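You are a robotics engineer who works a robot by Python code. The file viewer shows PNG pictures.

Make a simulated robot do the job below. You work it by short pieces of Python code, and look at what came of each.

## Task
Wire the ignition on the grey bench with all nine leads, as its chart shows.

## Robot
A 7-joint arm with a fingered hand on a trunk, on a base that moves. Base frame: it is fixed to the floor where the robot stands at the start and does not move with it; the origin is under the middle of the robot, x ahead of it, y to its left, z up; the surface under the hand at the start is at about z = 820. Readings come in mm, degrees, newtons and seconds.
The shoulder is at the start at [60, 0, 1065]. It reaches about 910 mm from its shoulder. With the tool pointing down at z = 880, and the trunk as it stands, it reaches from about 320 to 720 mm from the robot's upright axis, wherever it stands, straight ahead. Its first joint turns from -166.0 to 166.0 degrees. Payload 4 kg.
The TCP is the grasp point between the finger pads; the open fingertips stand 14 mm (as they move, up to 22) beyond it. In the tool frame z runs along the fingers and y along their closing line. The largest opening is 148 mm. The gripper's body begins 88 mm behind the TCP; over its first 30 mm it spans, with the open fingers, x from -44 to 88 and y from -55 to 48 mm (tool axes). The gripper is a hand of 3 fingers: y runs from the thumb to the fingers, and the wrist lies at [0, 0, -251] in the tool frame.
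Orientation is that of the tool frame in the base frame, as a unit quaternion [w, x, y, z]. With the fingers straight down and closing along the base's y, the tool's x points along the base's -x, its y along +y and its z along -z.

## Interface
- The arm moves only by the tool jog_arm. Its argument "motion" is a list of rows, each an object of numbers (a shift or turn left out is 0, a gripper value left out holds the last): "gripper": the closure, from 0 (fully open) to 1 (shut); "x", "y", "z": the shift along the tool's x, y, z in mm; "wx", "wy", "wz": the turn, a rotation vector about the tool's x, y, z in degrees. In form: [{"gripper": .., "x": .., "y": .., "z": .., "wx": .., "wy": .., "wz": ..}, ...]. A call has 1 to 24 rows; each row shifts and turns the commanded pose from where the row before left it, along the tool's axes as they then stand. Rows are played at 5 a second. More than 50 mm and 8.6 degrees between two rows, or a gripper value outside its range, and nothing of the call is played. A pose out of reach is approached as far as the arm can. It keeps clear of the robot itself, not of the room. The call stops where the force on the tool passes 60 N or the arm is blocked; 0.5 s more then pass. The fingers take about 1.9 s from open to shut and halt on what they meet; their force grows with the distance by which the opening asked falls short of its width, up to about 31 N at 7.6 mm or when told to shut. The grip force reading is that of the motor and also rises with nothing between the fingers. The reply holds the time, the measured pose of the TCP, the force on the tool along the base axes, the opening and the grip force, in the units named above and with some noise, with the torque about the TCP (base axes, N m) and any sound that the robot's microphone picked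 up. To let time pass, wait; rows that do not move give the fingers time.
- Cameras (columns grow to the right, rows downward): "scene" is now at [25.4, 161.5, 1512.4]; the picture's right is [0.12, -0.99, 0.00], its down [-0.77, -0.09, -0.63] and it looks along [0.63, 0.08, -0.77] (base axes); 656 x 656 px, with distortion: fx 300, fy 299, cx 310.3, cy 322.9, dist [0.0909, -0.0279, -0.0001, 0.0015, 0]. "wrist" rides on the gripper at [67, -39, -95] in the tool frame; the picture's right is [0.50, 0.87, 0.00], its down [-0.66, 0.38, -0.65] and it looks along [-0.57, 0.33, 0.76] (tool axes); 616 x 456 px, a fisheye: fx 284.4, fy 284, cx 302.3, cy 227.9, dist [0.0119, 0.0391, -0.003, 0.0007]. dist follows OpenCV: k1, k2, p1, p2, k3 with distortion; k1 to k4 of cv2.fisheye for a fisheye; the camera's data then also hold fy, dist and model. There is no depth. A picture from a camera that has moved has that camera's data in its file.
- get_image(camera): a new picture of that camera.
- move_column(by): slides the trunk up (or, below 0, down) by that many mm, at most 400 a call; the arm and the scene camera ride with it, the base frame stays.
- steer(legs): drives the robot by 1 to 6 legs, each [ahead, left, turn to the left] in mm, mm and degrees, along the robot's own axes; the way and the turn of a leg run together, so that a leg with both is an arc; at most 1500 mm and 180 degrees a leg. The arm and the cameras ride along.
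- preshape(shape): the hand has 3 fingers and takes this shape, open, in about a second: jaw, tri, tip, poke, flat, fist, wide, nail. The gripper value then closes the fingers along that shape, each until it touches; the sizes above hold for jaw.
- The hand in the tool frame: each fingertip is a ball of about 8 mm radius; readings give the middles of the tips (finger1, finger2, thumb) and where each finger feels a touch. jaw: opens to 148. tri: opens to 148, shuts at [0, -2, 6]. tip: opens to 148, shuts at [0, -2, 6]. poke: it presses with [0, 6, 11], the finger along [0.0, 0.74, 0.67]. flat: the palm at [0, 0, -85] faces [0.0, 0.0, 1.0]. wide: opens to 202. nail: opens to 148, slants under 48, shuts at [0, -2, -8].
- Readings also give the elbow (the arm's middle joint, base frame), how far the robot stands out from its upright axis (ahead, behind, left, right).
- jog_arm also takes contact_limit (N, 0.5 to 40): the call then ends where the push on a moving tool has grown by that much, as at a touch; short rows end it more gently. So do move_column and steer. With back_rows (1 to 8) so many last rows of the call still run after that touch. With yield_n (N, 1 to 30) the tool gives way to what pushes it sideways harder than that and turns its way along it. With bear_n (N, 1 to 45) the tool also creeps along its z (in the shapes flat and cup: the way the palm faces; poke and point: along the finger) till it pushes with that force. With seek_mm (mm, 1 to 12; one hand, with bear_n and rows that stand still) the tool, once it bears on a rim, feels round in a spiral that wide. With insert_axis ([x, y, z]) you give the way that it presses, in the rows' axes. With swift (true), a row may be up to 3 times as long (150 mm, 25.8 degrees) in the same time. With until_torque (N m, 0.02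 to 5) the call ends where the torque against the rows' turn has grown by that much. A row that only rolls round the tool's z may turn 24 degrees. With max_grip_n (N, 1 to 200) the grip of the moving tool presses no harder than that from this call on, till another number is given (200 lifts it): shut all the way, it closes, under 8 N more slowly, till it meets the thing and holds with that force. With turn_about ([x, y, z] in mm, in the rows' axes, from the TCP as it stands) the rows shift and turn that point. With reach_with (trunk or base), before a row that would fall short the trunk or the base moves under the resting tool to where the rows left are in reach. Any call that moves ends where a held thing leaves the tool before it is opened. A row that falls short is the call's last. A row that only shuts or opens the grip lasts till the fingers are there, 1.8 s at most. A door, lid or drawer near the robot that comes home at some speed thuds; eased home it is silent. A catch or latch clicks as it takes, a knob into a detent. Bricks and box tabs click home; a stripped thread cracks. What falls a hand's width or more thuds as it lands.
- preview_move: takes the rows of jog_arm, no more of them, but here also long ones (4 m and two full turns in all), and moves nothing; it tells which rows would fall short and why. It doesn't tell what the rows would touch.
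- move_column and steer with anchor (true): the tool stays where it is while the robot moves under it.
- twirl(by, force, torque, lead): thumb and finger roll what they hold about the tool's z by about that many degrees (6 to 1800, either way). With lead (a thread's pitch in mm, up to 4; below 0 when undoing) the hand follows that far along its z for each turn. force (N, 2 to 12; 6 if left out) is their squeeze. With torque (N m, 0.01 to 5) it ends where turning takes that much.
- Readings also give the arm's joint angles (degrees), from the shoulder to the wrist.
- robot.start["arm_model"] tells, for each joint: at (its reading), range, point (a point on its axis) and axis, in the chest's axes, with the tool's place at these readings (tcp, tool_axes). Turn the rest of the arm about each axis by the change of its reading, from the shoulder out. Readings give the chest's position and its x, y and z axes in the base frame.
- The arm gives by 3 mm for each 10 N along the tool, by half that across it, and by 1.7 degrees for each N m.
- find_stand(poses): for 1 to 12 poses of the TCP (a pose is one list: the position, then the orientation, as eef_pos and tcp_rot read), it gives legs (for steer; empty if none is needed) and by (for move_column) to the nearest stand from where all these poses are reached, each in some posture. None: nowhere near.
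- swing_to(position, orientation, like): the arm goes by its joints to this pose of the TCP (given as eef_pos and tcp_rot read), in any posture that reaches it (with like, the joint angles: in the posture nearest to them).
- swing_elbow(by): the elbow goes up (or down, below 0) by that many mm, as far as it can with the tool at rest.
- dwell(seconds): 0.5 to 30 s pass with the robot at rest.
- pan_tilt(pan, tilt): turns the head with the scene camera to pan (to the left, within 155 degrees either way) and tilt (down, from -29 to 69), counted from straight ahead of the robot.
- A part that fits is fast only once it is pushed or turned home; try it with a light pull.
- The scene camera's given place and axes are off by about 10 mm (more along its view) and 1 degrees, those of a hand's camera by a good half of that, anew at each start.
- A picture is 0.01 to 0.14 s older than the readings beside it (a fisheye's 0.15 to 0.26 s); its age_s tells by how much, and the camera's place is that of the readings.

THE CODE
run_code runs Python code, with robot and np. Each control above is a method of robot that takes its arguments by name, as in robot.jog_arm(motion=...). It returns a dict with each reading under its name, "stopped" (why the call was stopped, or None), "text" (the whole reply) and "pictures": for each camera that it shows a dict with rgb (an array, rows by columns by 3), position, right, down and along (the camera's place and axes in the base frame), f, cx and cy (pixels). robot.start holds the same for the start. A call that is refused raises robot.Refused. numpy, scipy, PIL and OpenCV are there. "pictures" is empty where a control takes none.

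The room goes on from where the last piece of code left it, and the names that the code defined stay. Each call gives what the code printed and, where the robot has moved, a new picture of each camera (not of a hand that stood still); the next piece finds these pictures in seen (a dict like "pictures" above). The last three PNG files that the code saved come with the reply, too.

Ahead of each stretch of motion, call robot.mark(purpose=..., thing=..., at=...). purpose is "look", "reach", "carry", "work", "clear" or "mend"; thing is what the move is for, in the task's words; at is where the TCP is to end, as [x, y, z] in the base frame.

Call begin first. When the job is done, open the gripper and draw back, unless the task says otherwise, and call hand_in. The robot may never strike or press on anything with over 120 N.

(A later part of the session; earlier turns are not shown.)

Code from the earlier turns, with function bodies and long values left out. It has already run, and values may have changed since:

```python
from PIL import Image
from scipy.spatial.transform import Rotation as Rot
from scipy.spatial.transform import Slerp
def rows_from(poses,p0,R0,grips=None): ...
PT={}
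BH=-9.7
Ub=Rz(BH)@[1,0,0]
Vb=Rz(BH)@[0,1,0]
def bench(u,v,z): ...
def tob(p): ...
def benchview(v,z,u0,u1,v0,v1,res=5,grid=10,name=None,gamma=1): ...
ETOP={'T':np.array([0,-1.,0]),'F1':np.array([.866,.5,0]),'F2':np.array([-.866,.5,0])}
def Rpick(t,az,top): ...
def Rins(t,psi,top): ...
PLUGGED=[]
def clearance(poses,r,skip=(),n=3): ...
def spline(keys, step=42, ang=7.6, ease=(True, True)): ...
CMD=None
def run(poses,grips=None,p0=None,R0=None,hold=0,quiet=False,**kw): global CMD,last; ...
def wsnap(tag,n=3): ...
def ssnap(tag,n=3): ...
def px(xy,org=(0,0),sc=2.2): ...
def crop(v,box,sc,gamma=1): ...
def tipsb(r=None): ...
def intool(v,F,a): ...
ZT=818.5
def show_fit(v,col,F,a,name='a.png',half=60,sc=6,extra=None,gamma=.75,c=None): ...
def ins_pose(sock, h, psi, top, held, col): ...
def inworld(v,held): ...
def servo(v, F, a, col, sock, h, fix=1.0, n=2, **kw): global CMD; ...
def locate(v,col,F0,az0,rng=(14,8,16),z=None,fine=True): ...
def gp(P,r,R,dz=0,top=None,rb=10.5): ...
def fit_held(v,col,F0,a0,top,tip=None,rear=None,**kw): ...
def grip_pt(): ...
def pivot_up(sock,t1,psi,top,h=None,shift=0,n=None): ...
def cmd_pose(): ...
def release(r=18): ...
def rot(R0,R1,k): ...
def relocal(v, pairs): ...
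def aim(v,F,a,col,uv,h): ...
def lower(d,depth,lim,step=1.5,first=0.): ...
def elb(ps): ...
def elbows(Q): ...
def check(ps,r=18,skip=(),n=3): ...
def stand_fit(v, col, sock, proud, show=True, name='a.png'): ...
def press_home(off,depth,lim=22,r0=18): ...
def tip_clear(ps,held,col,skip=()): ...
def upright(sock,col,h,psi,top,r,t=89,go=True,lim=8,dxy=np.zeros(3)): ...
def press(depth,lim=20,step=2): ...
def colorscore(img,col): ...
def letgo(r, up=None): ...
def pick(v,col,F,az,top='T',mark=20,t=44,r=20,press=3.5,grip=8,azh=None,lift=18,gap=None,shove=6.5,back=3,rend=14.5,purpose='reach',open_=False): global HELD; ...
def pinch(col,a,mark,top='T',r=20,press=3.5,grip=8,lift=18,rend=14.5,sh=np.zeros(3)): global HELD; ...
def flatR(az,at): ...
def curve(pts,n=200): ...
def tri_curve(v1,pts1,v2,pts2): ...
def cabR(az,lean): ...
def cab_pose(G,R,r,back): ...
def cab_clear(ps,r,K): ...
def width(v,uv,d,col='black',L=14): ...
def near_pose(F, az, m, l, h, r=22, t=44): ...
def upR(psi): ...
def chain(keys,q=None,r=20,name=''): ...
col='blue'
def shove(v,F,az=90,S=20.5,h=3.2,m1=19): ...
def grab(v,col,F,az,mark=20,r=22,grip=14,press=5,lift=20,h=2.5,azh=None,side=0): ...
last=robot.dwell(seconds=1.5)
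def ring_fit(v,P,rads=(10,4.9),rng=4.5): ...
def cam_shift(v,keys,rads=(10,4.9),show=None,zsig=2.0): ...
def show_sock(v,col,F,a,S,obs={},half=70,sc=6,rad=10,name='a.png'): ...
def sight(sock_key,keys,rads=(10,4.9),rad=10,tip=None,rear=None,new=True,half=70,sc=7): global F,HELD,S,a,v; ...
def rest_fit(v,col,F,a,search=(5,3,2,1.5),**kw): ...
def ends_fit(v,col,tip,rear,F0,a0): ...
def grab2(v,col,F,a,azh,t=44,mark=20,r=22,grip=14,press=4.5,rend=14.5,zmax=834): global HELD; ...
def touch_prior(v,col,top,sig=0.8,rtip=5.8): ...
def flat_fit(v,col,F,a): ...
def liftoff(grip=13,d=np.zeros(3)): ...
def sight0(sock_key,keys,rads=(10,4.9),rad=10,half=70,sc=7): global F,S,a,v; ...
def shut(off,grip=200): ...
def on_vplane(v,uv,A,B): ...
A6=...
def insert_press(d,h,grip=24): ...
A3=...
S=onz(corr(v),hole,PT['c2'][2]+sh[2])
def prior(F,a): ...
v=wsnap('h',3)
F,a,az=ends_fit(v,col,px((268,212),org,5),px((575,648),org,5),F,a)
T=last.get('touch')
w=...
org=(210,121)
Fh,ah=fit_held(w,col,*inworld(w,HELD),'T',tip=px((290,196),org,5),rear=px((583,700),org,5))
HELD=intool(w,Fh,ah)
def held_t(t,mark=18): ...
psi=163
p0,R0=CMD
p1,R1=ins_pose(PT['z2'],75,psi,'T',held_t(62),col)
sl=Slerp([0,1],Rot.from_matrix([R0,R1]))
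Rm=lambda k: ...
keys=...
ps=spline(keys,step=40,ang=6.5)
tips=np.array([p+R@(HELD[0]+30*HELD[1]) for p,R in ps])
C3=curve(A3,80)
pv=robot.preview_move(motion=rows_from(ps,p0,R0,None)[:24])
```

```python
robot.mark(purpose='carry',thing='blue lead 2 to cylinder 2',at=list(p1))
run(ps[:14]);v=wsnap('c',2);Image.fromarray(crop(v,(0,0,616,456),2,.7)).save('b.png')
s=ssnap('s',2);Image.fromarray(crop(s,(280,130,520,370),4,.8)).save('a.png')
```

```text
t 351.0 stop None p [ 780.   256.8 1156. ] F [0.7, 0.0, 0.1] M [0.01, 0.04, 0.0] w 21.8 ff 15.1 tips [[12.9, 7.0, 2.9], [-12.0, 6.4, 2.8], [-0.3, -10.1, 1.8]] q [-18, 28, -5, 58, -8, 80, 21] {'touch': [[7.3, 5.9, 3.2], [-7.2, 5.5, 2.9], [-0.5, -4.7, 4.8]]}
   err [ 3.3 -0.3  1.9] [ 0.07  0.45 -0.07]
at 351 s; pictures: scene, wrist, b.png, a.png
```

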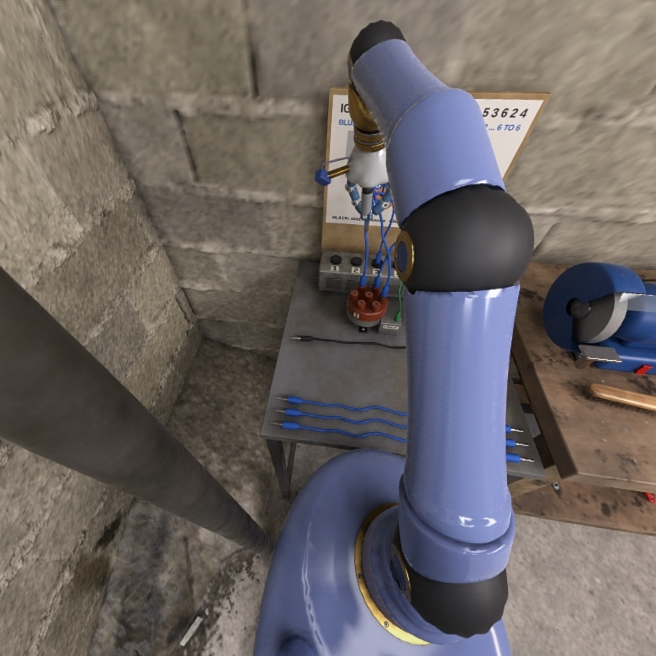

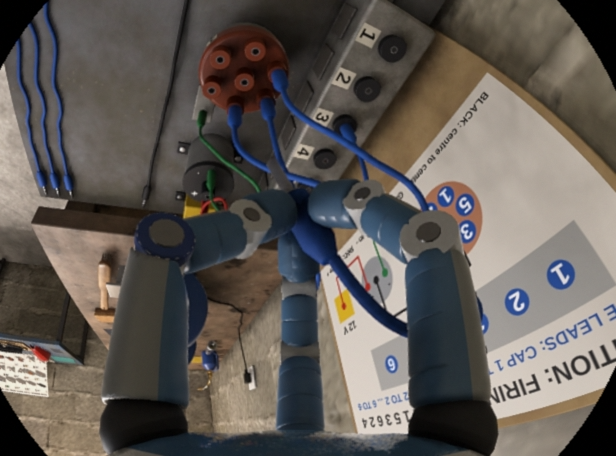

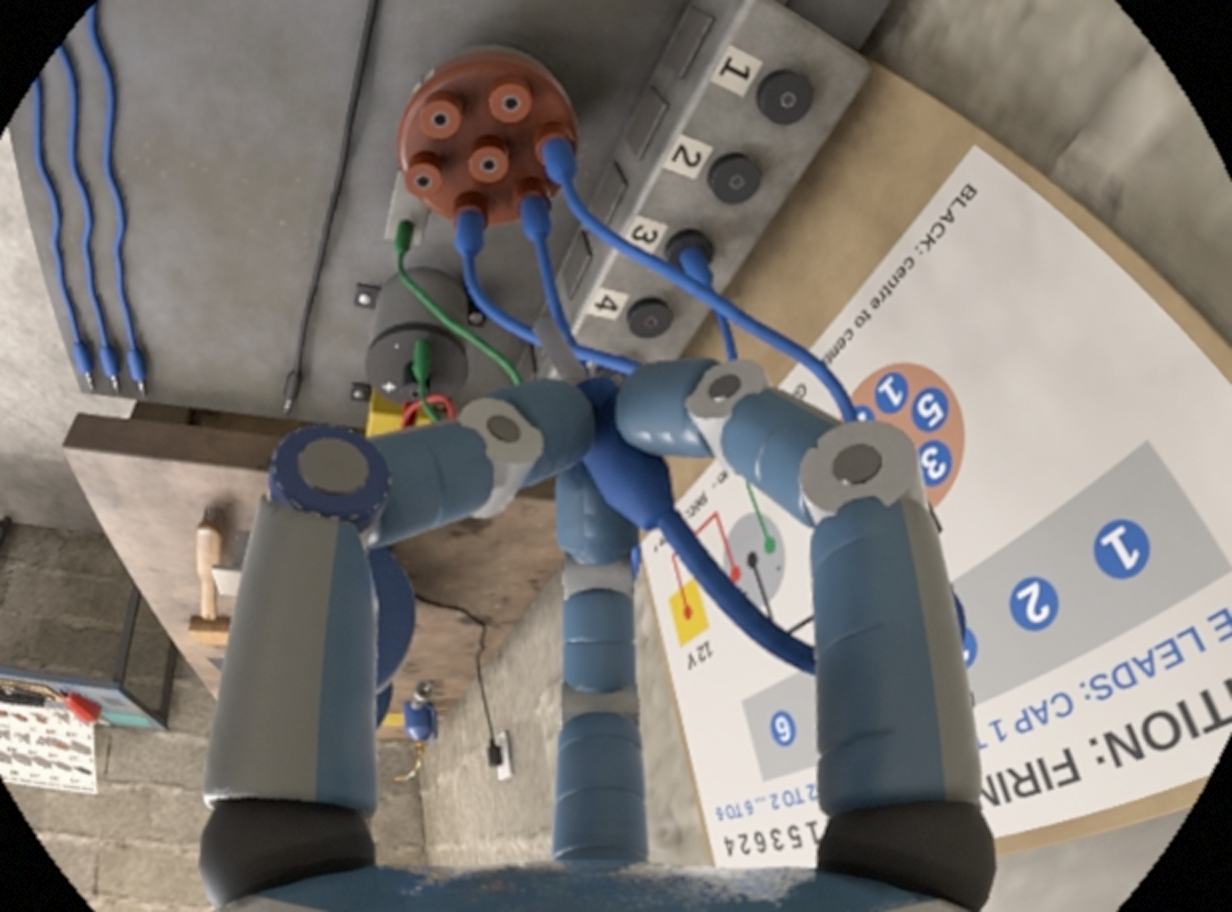

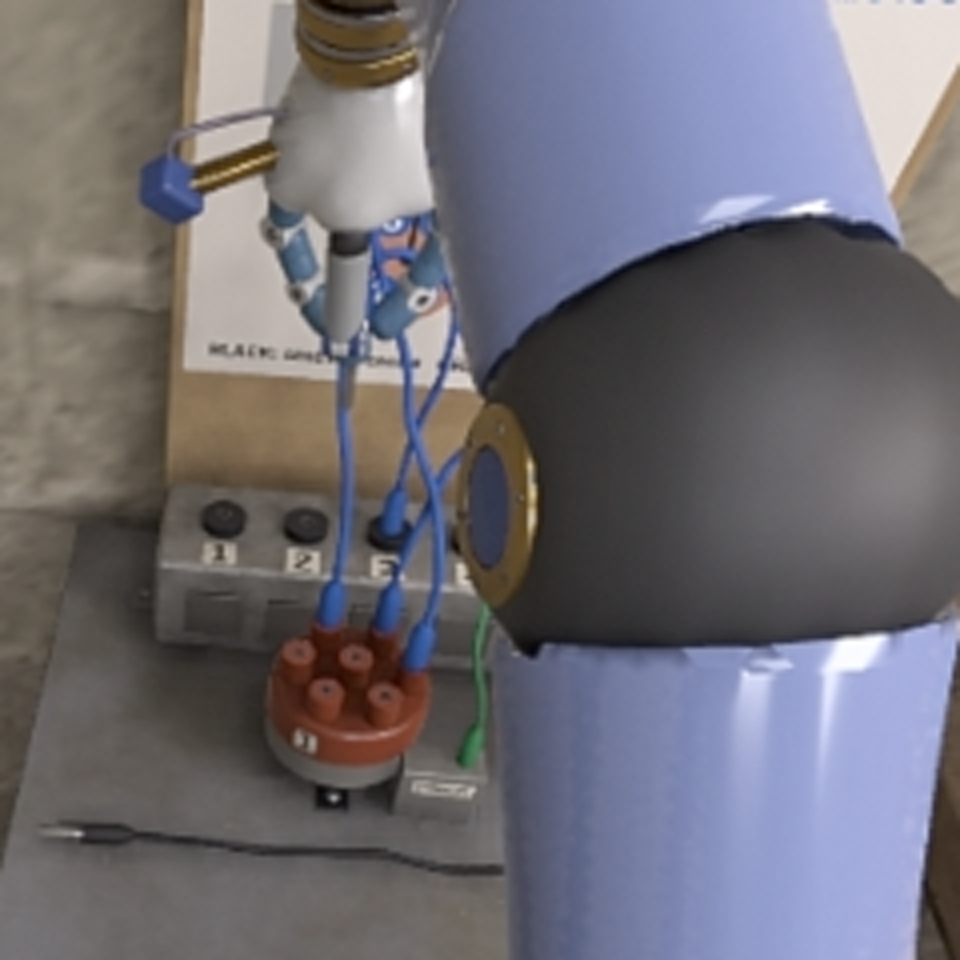

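```python
run(ps[14:],hold=2);v=wsnap('c',3);Image.fromarray(crop(v,(0,0,616,456),2,.7)).save('b.png')
show_fit(v,col,*inworld(v,HELD),half=80,sc=5,gamma=.55,c=np.array([290,201]));
```

```text
t 352.9 stop None p [ 915.7  230.6 1036.6] F [-0.3, 0.0, 0.0] M [-0.03, 0.0, 0.02] w 19.1 ff 14.9 tips [[13.8, 4.2, 4.1], [-12.9, 3.9, 2.7], [-0.3, -10.1, 1.8]] q [-16, 48, -8, 50, -9, 58, 32] {'mean force': [-0.16, 0.19, -0.12], 'touch': [[7.2, 3.9, 4.1], [-7.1, 4.2, 3.1], [0.6, -4.6, 4.3]]}
   err [ 1.2 -0.7  0.7] [-0.   -0.03  0.03]
box (np.int64(210), np.int64(121), np.int64(370), np.int64(281)) sc 5
at 353 s; pictures: scene, wrist, b.png, a.png
```

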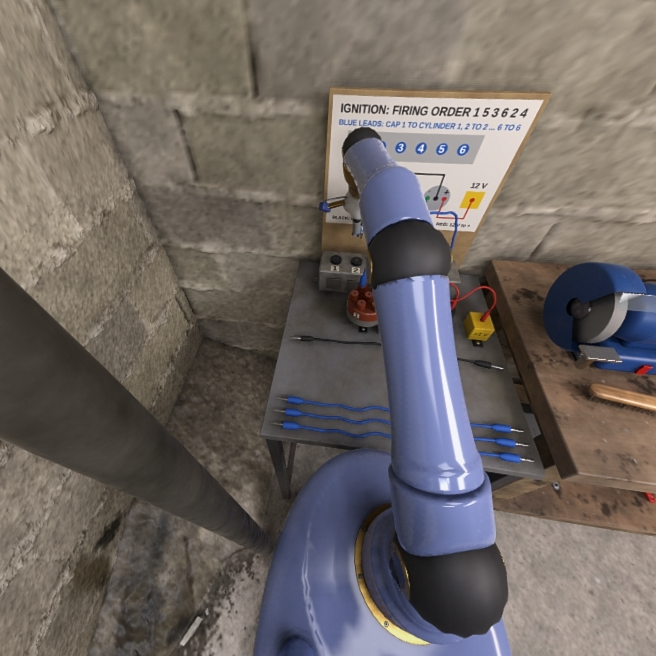

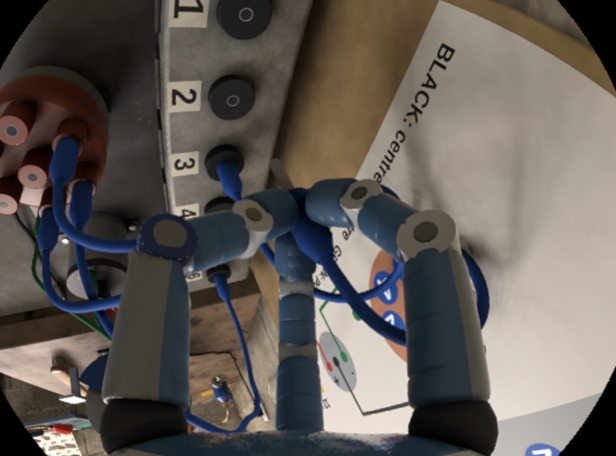

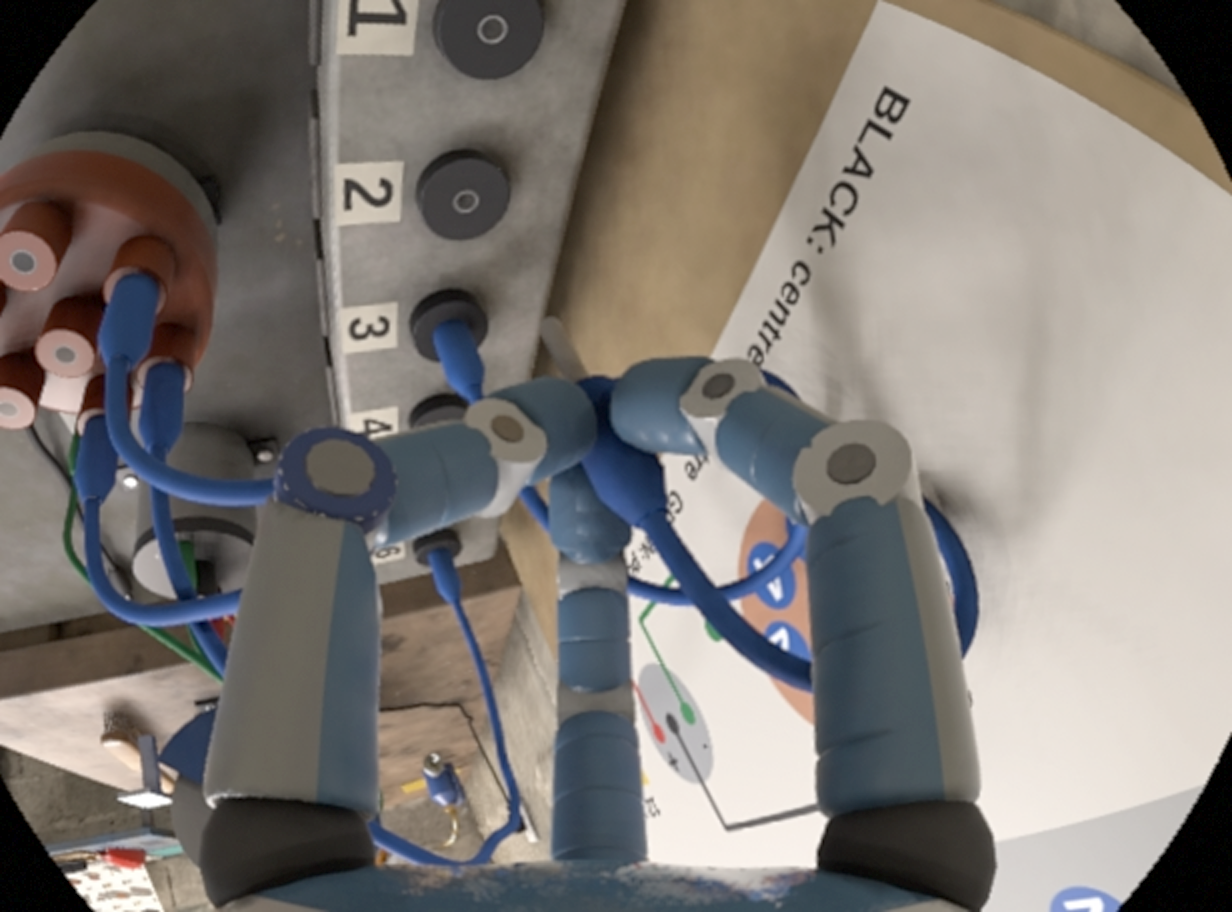

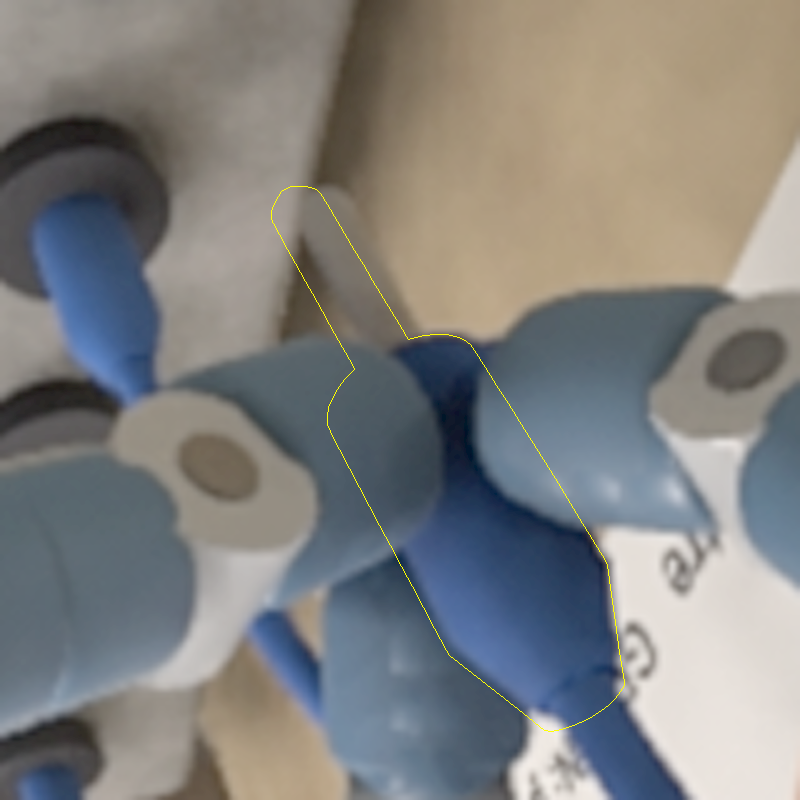

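```python
org=(210,121)
F,a=fit_held(v,col,*inworld(v,HELD),'T',tip=px((326,198),org,5),rear=px((583,700),org,5));show_fit(v,col,F,a,half=80,sc=5,gamma=.55,c=np.array([290,201]));HELD=intool(v,F,a);print(a)
s=ssnap('s',3);Image.fromarray(crop(s,(300,150,440,330),6,.8)).save('b.png')
p0,R0=CMD
for psi in (158,163,170):
    p1,R1=ins_pose(PT['z2'],16,psi,'T',HELD,col);p2,R2=ins_pose(PT['z2'],-32,psi,'T',HELD,col);ps=spline([(p0,R0),(p1,R1),(p2,R2)],step=15);check(ps,14)
```

```text
(62, 0.49) F_tool [ 0.5 -4.8 17.4] t 63.5 skew -1.1 marks [15.7, 17.3, 11.6] dist [13.7, 13.2, 11.7]
box (np.int64(210), np.int64(121), np.int64(370), np.int64(281)) sc 5
[ 0.03  0.01 -1.  ]
n 9 q end [-18.  55. -10.  56. -10.  49.  41.   0.] qmin [-18.  48. -10.  50. -10.  49.  33.] qmax [-16.  55.  -8.  56.  -9.  58.  41.   0.] pole min 330.0 end 334.0 elbow [ 505.  292. 1228.]
[('well2', (-3.9, 8, 0)), ('block', (6.1, 8, 0)), ('plz3', (21.0, 8, 19))]
n 9 q end [-17.  53.  -9.  58. -10.  46.  35.   0.] qmin [-17.  48.  -9.  51. -10.  46.  32.] qmax [-16.  53.  -8.  58.  -9.  57.  35.   0.] pole min 331.0 end 337.0 elbow [ 502.  285. 1235.]
[('well2', (-3.9, 8, 0)), ('block', (6.1, 8, 0)), ('plz3', (19.5, 8, 19))]
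n 9 q end [-14.  52.  -6.  61.  -9.  43.  27.   0.] qmin [-16.  48.  -7.  51.  -9.  43.  25.] qmax [-14.  52.  -5.  61.  -9.  57.  31.   0.] pole min 331.0 end 343.0 elbow [ 498.  274. 1243.]
[('well2', (-3.9, 8, 0)), ('block', (6.1, 8, 0)), ('plz3', (18.0, 8, 19))]
at 353 s; pictures: a.png, b.png
```

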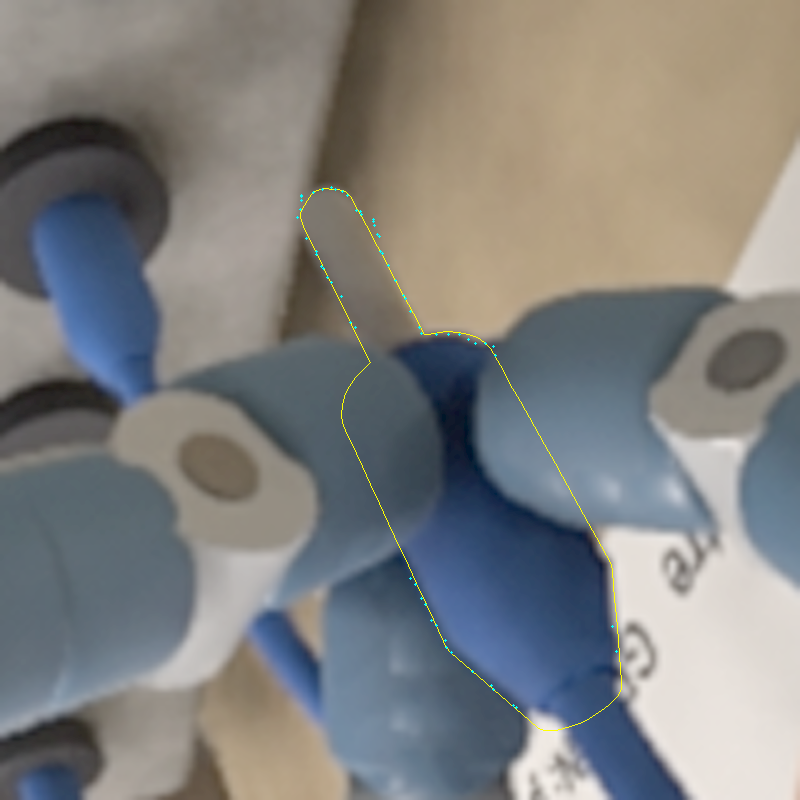

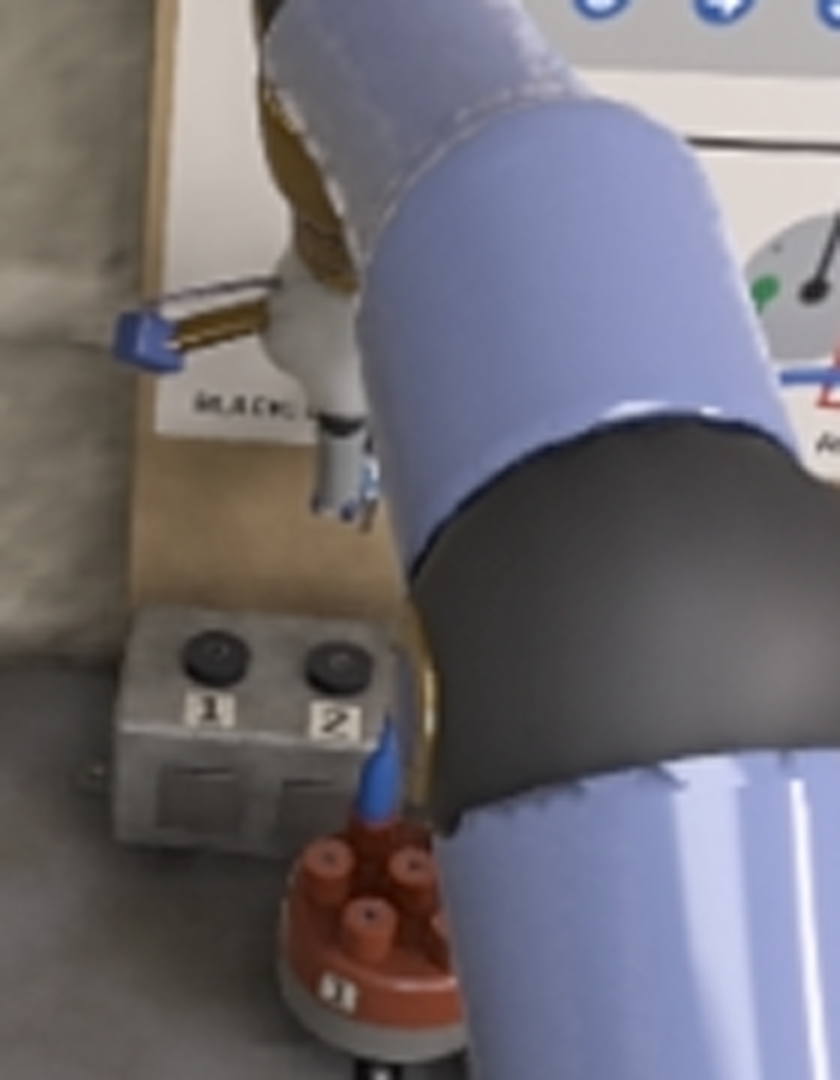

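```python
p0,R0=CMD;p1,R1=ins_pose(PT['z2'],16,163,'T',HELD,col)
robot.mark(purpose='carry',thing='blue lead 2 to cylinder 2',at=list(p1))
run(spline([(p0,R0),(p1,R1)],step=18),hold=2)
sight0('z2',['z2','z1'],rads=(4.8,3.4),rad=17);show_fit(v,col,F,a,name='b.png',half=80,sc=5,gamma=.55,c=np.array([290,201]));
```

```text
t 354.4 stop None p [914.9 231.6 975.7] F [0.3, 0.2, 0.5] M [-0.01, -0.01, 0.03] w 18.8 ff 14.7 tips [[13.8, 4.2, 4.1], [-12.2, 3.9, 3.8], [-0.3, -10.1, 1.8]] q [-16, 51, -8, 54, -9, 52, 34] {'mean force': [-0.09, 0.36, 0.33], 'touch': [[7.9, 3.8, 3.4], [-6.0, 3.5, 3.6], [0.2, -4.7, 4.4]]}
   err [ 0.5  0.4 -1.1] [-0.06 -0.16  0.12]
z2 [-1.  -0.2] 14.8 | z1 [-0.6  0.2] 17.0 | 
shift [-1.   0.4  0.7] res [ 0.4 -0.  -0.3 -0. ]
tip-S [ 1.9 -0.1 14.2] [ 0. -0. -1.]
box (np.int64(208), np.int64(102), np.int64(348), np.int64(242)) 7
box (np.int64(210), np.int64(121), np.int64(370), np.int64(281)) sc 5
at 354 s; pictures: scene, wrist, a.png, b.png
```

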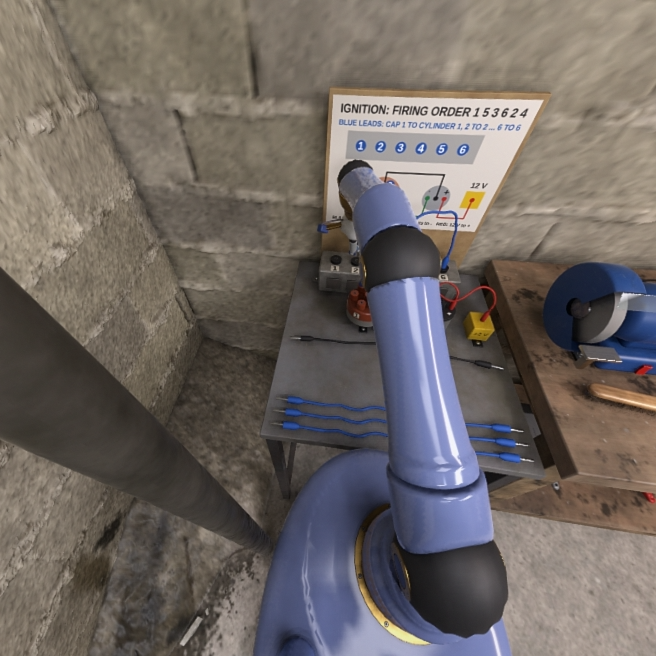

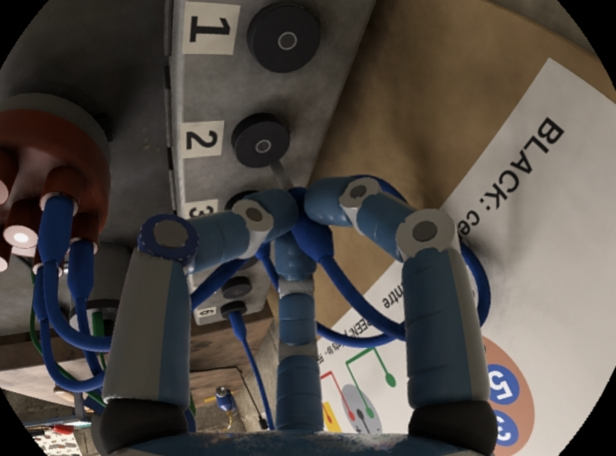

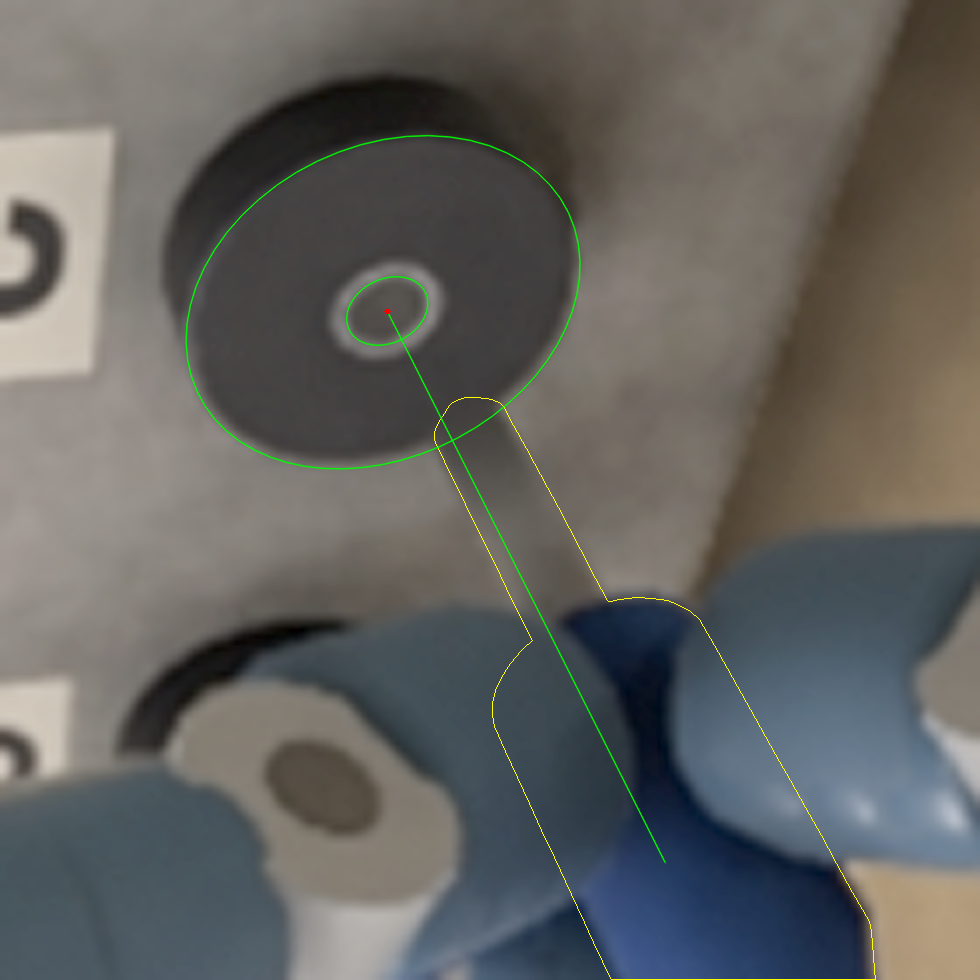

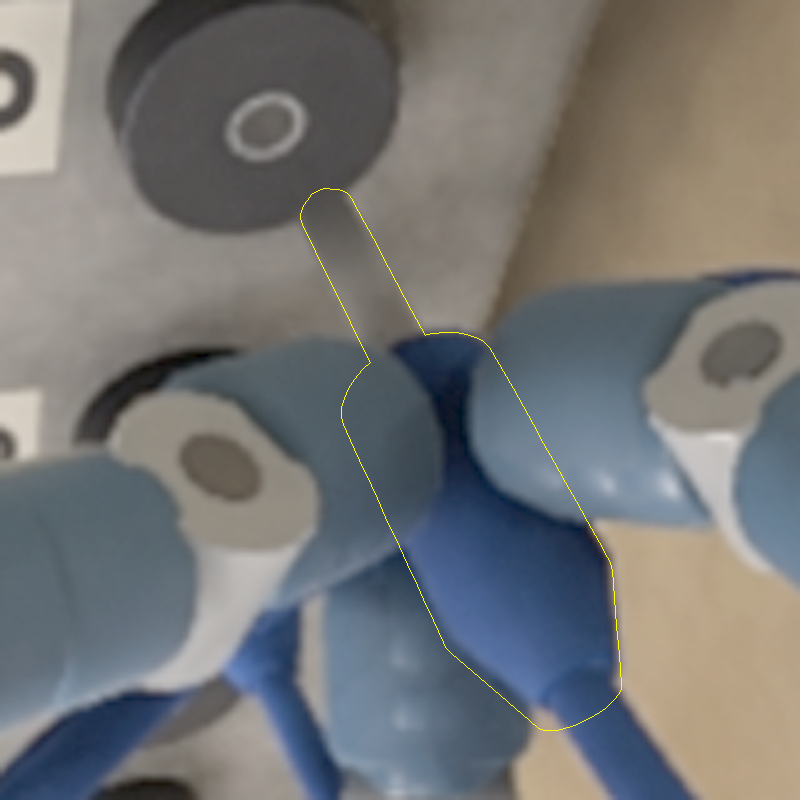

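```python
servo(v,F+0.4*v['right']-0.2*v['down'],a,col,S,3.5,fix=.7,hold=2)
sight0('z2',['z2','z1'],rads=(4.8,3.4),rad=17,half=50,sc=9)
Image.fromarray(crop(v,(240,130,330,220),10,.45)).save('b.png')
```

```text
t 355.3 stop None p [912.1 230.5 965.6] F [-0.5, 0.5, 1.2] M [-0.01, 0.01, 0.0] w 18.8 ff 14.8 tips [[13.8, 4.2, 4.1], [-12.3, 4.3, 3.1], [-0.3, -10.1, 1.8]] q [-17, 51, -8, 56, -9, 51, 34] {'mean force': [-0.14, 0.28, 0.36], 'touch': [[7.6, 3.1, 3.8], [-6.5, 3.6, 3.3], [-0.2, -5.3, 5.8]]}
   err [-0.6 -1.   0.6] [ 0.03 -0.1  -0.12]
z2 [-1.9 -1.3] 11.9 | z1 [-1.3 -1.2] 16.3 | 
shift [-1.8 -1.   0.6] res [ 0.6  0.  -0.4 -0.1]
tip-S [-0.1  0.2  4.3] [ 0.  0. -1.]
box (np.int64(232), np.int64(127), np.int64(332), np.int64(227)) 9
at 355 s; pictures: scene, wrist, a.png, b.png
```

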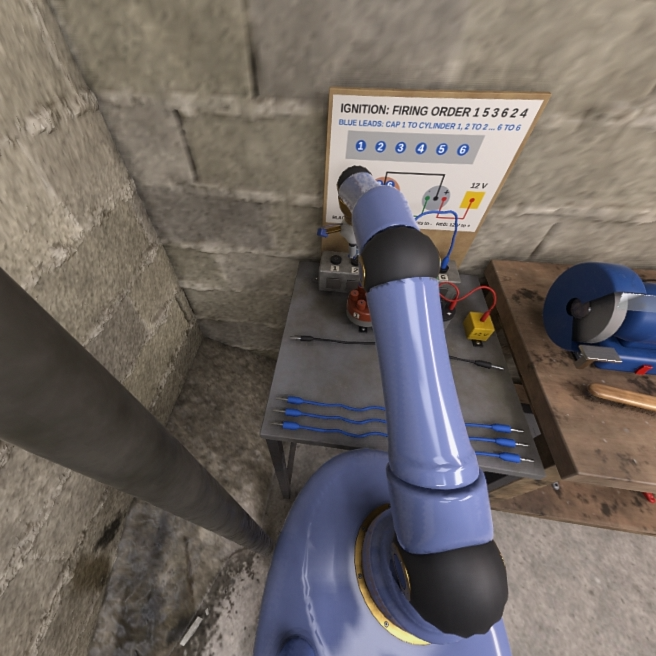

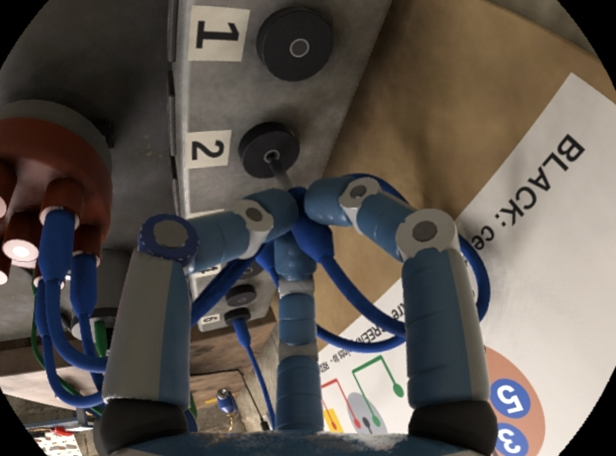

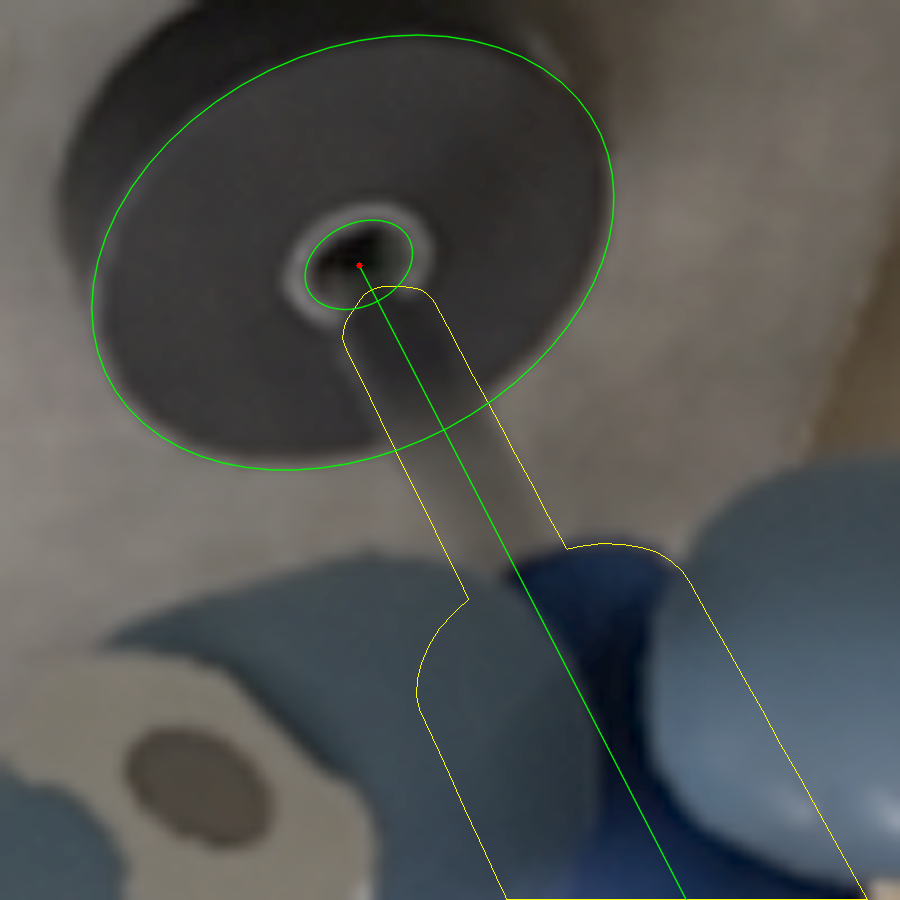

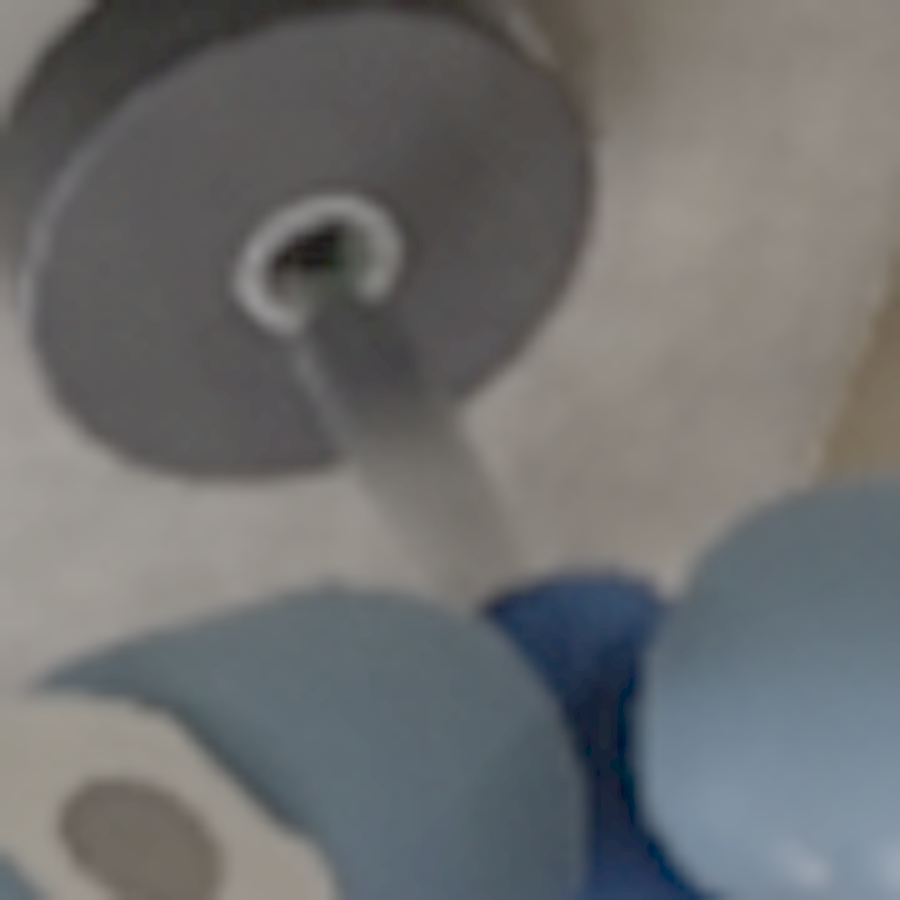

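```python
robot.mark(purpose='work',thing='blue lead 2: press the plug into cylinder 2',at=list(v['tcp']-[0,0,34]))
print(insert_press(np.array([0,-.1,0]),4.3))
v=wsnap('s',3);Image.fromarray(crop(v,(220,130,380,290),6,.5)).save('b.png')
```

```text
t 357.8 stop stopped in row 10: the force on the tool changed by as much as was asked; the commanded pose now lies on the row's line, as far along as the tool got p [912.1 232.  950.4] F [1.1, 1.0, -1.6] M [0.01, 0.02, -0.02] w 18.4 ff 15.0 tips [[13.8, 4.2, 4.1], [-12.4, 3.8, 4.5], [-0.3, -10.1, 1.8]] q [-17, 52, -8, 57, -9, 50, 34] {'touch': [[8.2, 3.9, 4.0], [-7.0, 4.4, 4.3], [-1.0, -5.0, 5.0]], 'stopped in row 10': "the force on the tool changed by as much as was asked; the commanded pose now lies on the row's line, as far along as the tool got"}
   err [0.3 1.6 6.6] [-0.03  0.49  0.08]
moved [ -0.1   1.2 -15.4]
in by 11.1
t 360.3 stop None p [910.5 233.2 934.6] F [-3.4, 1.3, 18.3] M [-0.12, -0.04, -0.01] w 17.1 ff 23.7 tips [[13.8, 4.2, 4.1], [-11.6, 5.2, 4.3], [0.0, -8.1, 2.1]] q [-17, 53, -9, 59, -10, 46, 35] {'touch': [[8.4, 4.2, 4.5], [-7.3, 5.2, 3.9], [0.2, -3.1, 4.4]]}
   err [-1.6  2.   9.7] [-0.23 -0.54  0.02]
HEARD None moved [ -0.7   1.  -15.3]
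None
at 360 s; pictures: scene, wrist, b.png
```

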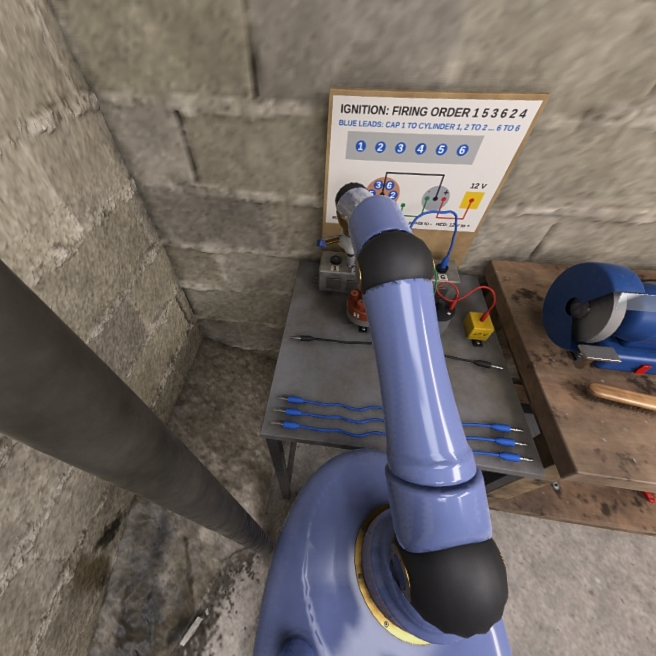

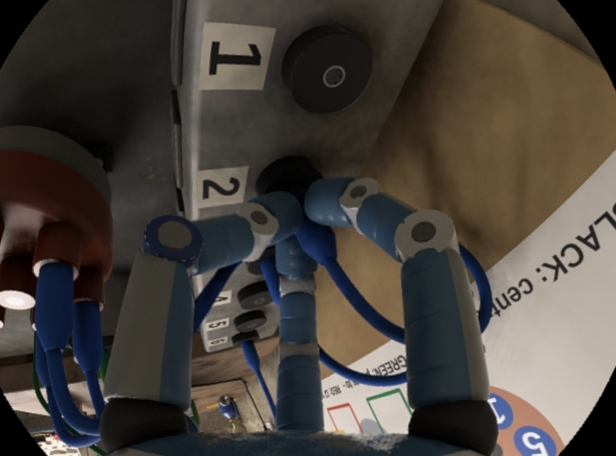

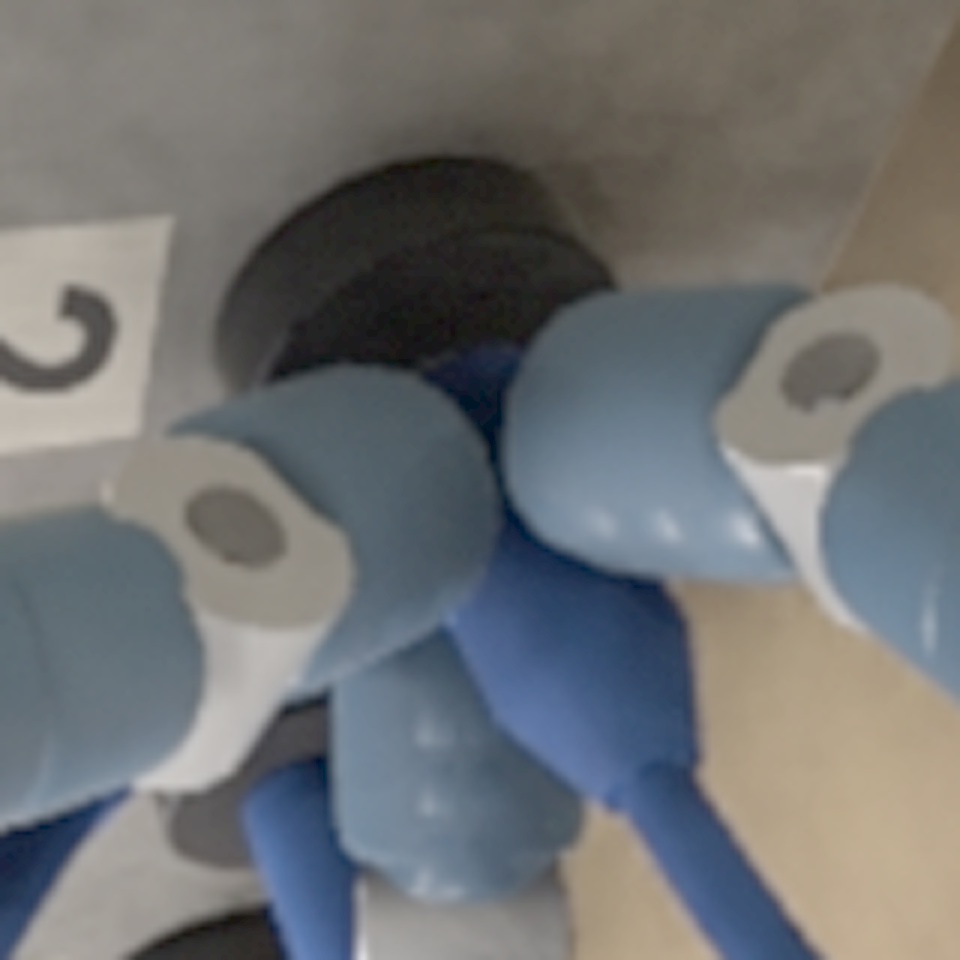

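```python
print(tipsb());press(10,lim=10,step=2.5)
v=wsnap('s',3);Image.fromarray(crop(v,(220,130,380,290),6,.5)).save('b.png')
```

```text
[array([513.2, 120.6, 932.5]), array([506.7,  96. , 933.3]), array([497.7, 110.7, 929.1])]
t 361.8 stop stopped in row 4: the force on the tool changed by as much as was asked; the commanded pose now lies on the row's line, as far along as the tool got p [911.2 233.2 934.2] F [-3.7, 1.0, 5.2] M [-0.09, 0.02, -0.01] w 17.0 ff 23.9 tips [[11.9, 3.7, 4.0], [-11.6, 5.2, 4.3], [0.0, -8.1, 2.1]] q [-18, 53, -9, 59, -10, 47, 35] {'touch': [[7.4, 4.7, 4.5], [-7.7, 4.9, 2.7], [0.0, -4.0, 3.9]], 'heard': 'snap', 'stopped in row 4': "the force on the tool changed by as much as was asked; the commanded pose now lies on the row's line, as far along as the tool got"}
   err [-0.8  1.9 18.9] [-0.1   0.08 -0.12]
HEARD snap moved [ 0.5  0.3 -1. ]
at 362 s; pictures: scene, wrist, b.png
```

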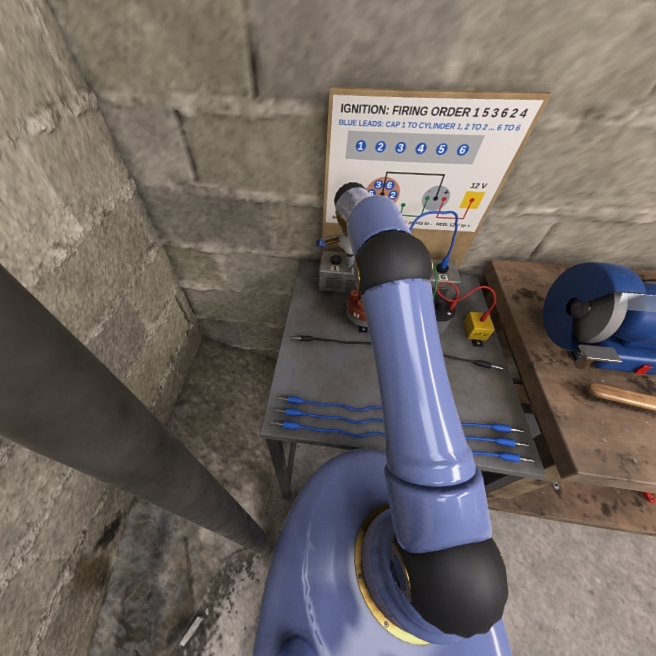

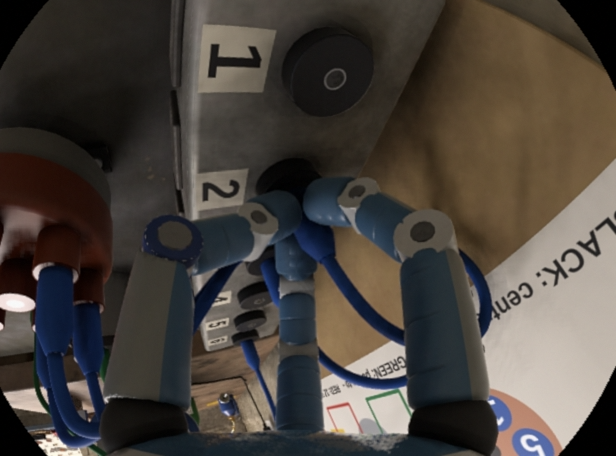

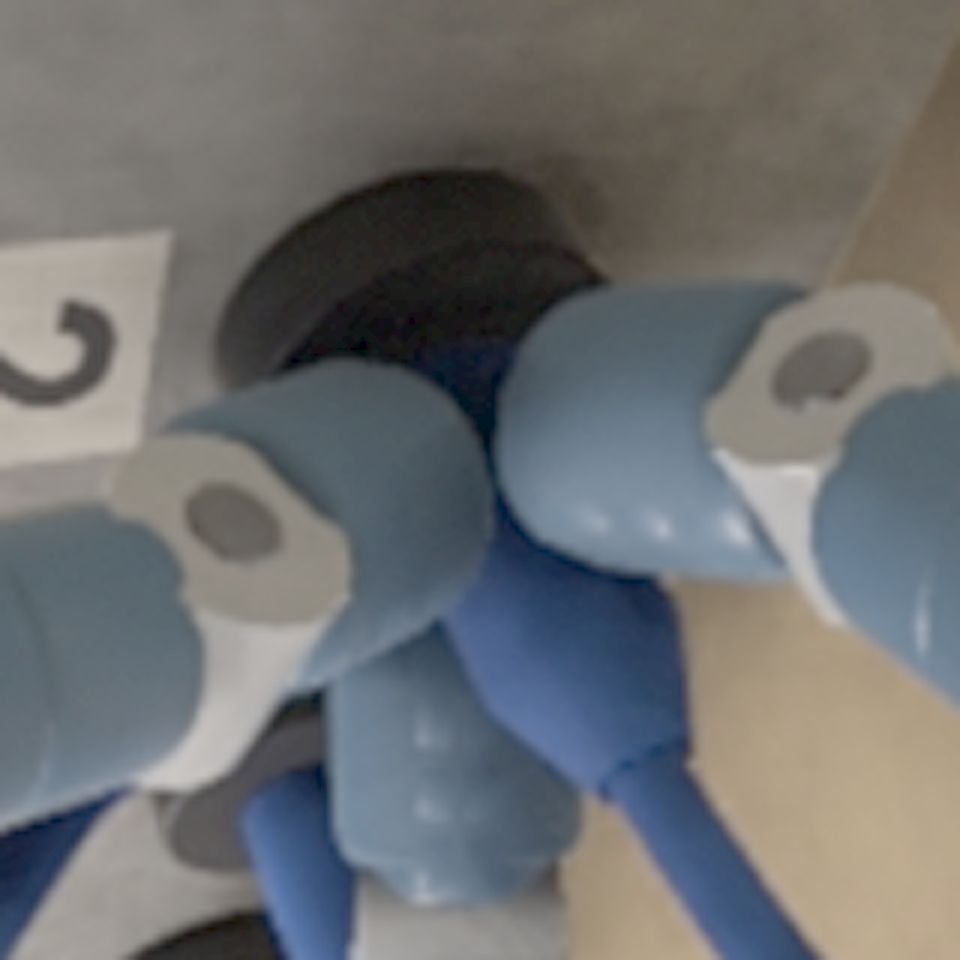

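```python
PLUGGED.append('z2')
s=ssnap('s',5);benchview(s,ZT+8,200,330,120,300,res=5,name='a.png',gamma=.7)
Fb,ab,azb=locate(s,'black',bench(263,240,826.5),88)
show_fit(s,'black',Fb,ab,name='b.png',half=35,sc=9)
for t in (44,50):
    Rg=Rpick(t,BH+azb,'T');pg=gp(Fb-20*ab,22,Rg,0,'T');print(t,clearance([(pg,Rg)],22,('table',),4))
```

```text
locate black score 0.59 (44, 0.28) F [263.6 240.1 826.5] az 93.0 pitch 0.0
box (np.int64(267), np.int64(302), np.int64(337), np.int64(372)) sc 9
44 [('twc1', (14.5, 0, 25)), ('dist', (21.6, 0, 25)), ('twc5', (36.8, 0, 25)), ('twc4', (38.7, 0, 26))]
50 [('twc1', (7.1, 0, 25)), ('dist', (11.1, 0, 25)), ('twc4', (24.8, 0, 26)), ('twc5', (33.3, 0, 25))]
at 362 s; pictures: a.png, b.png
```

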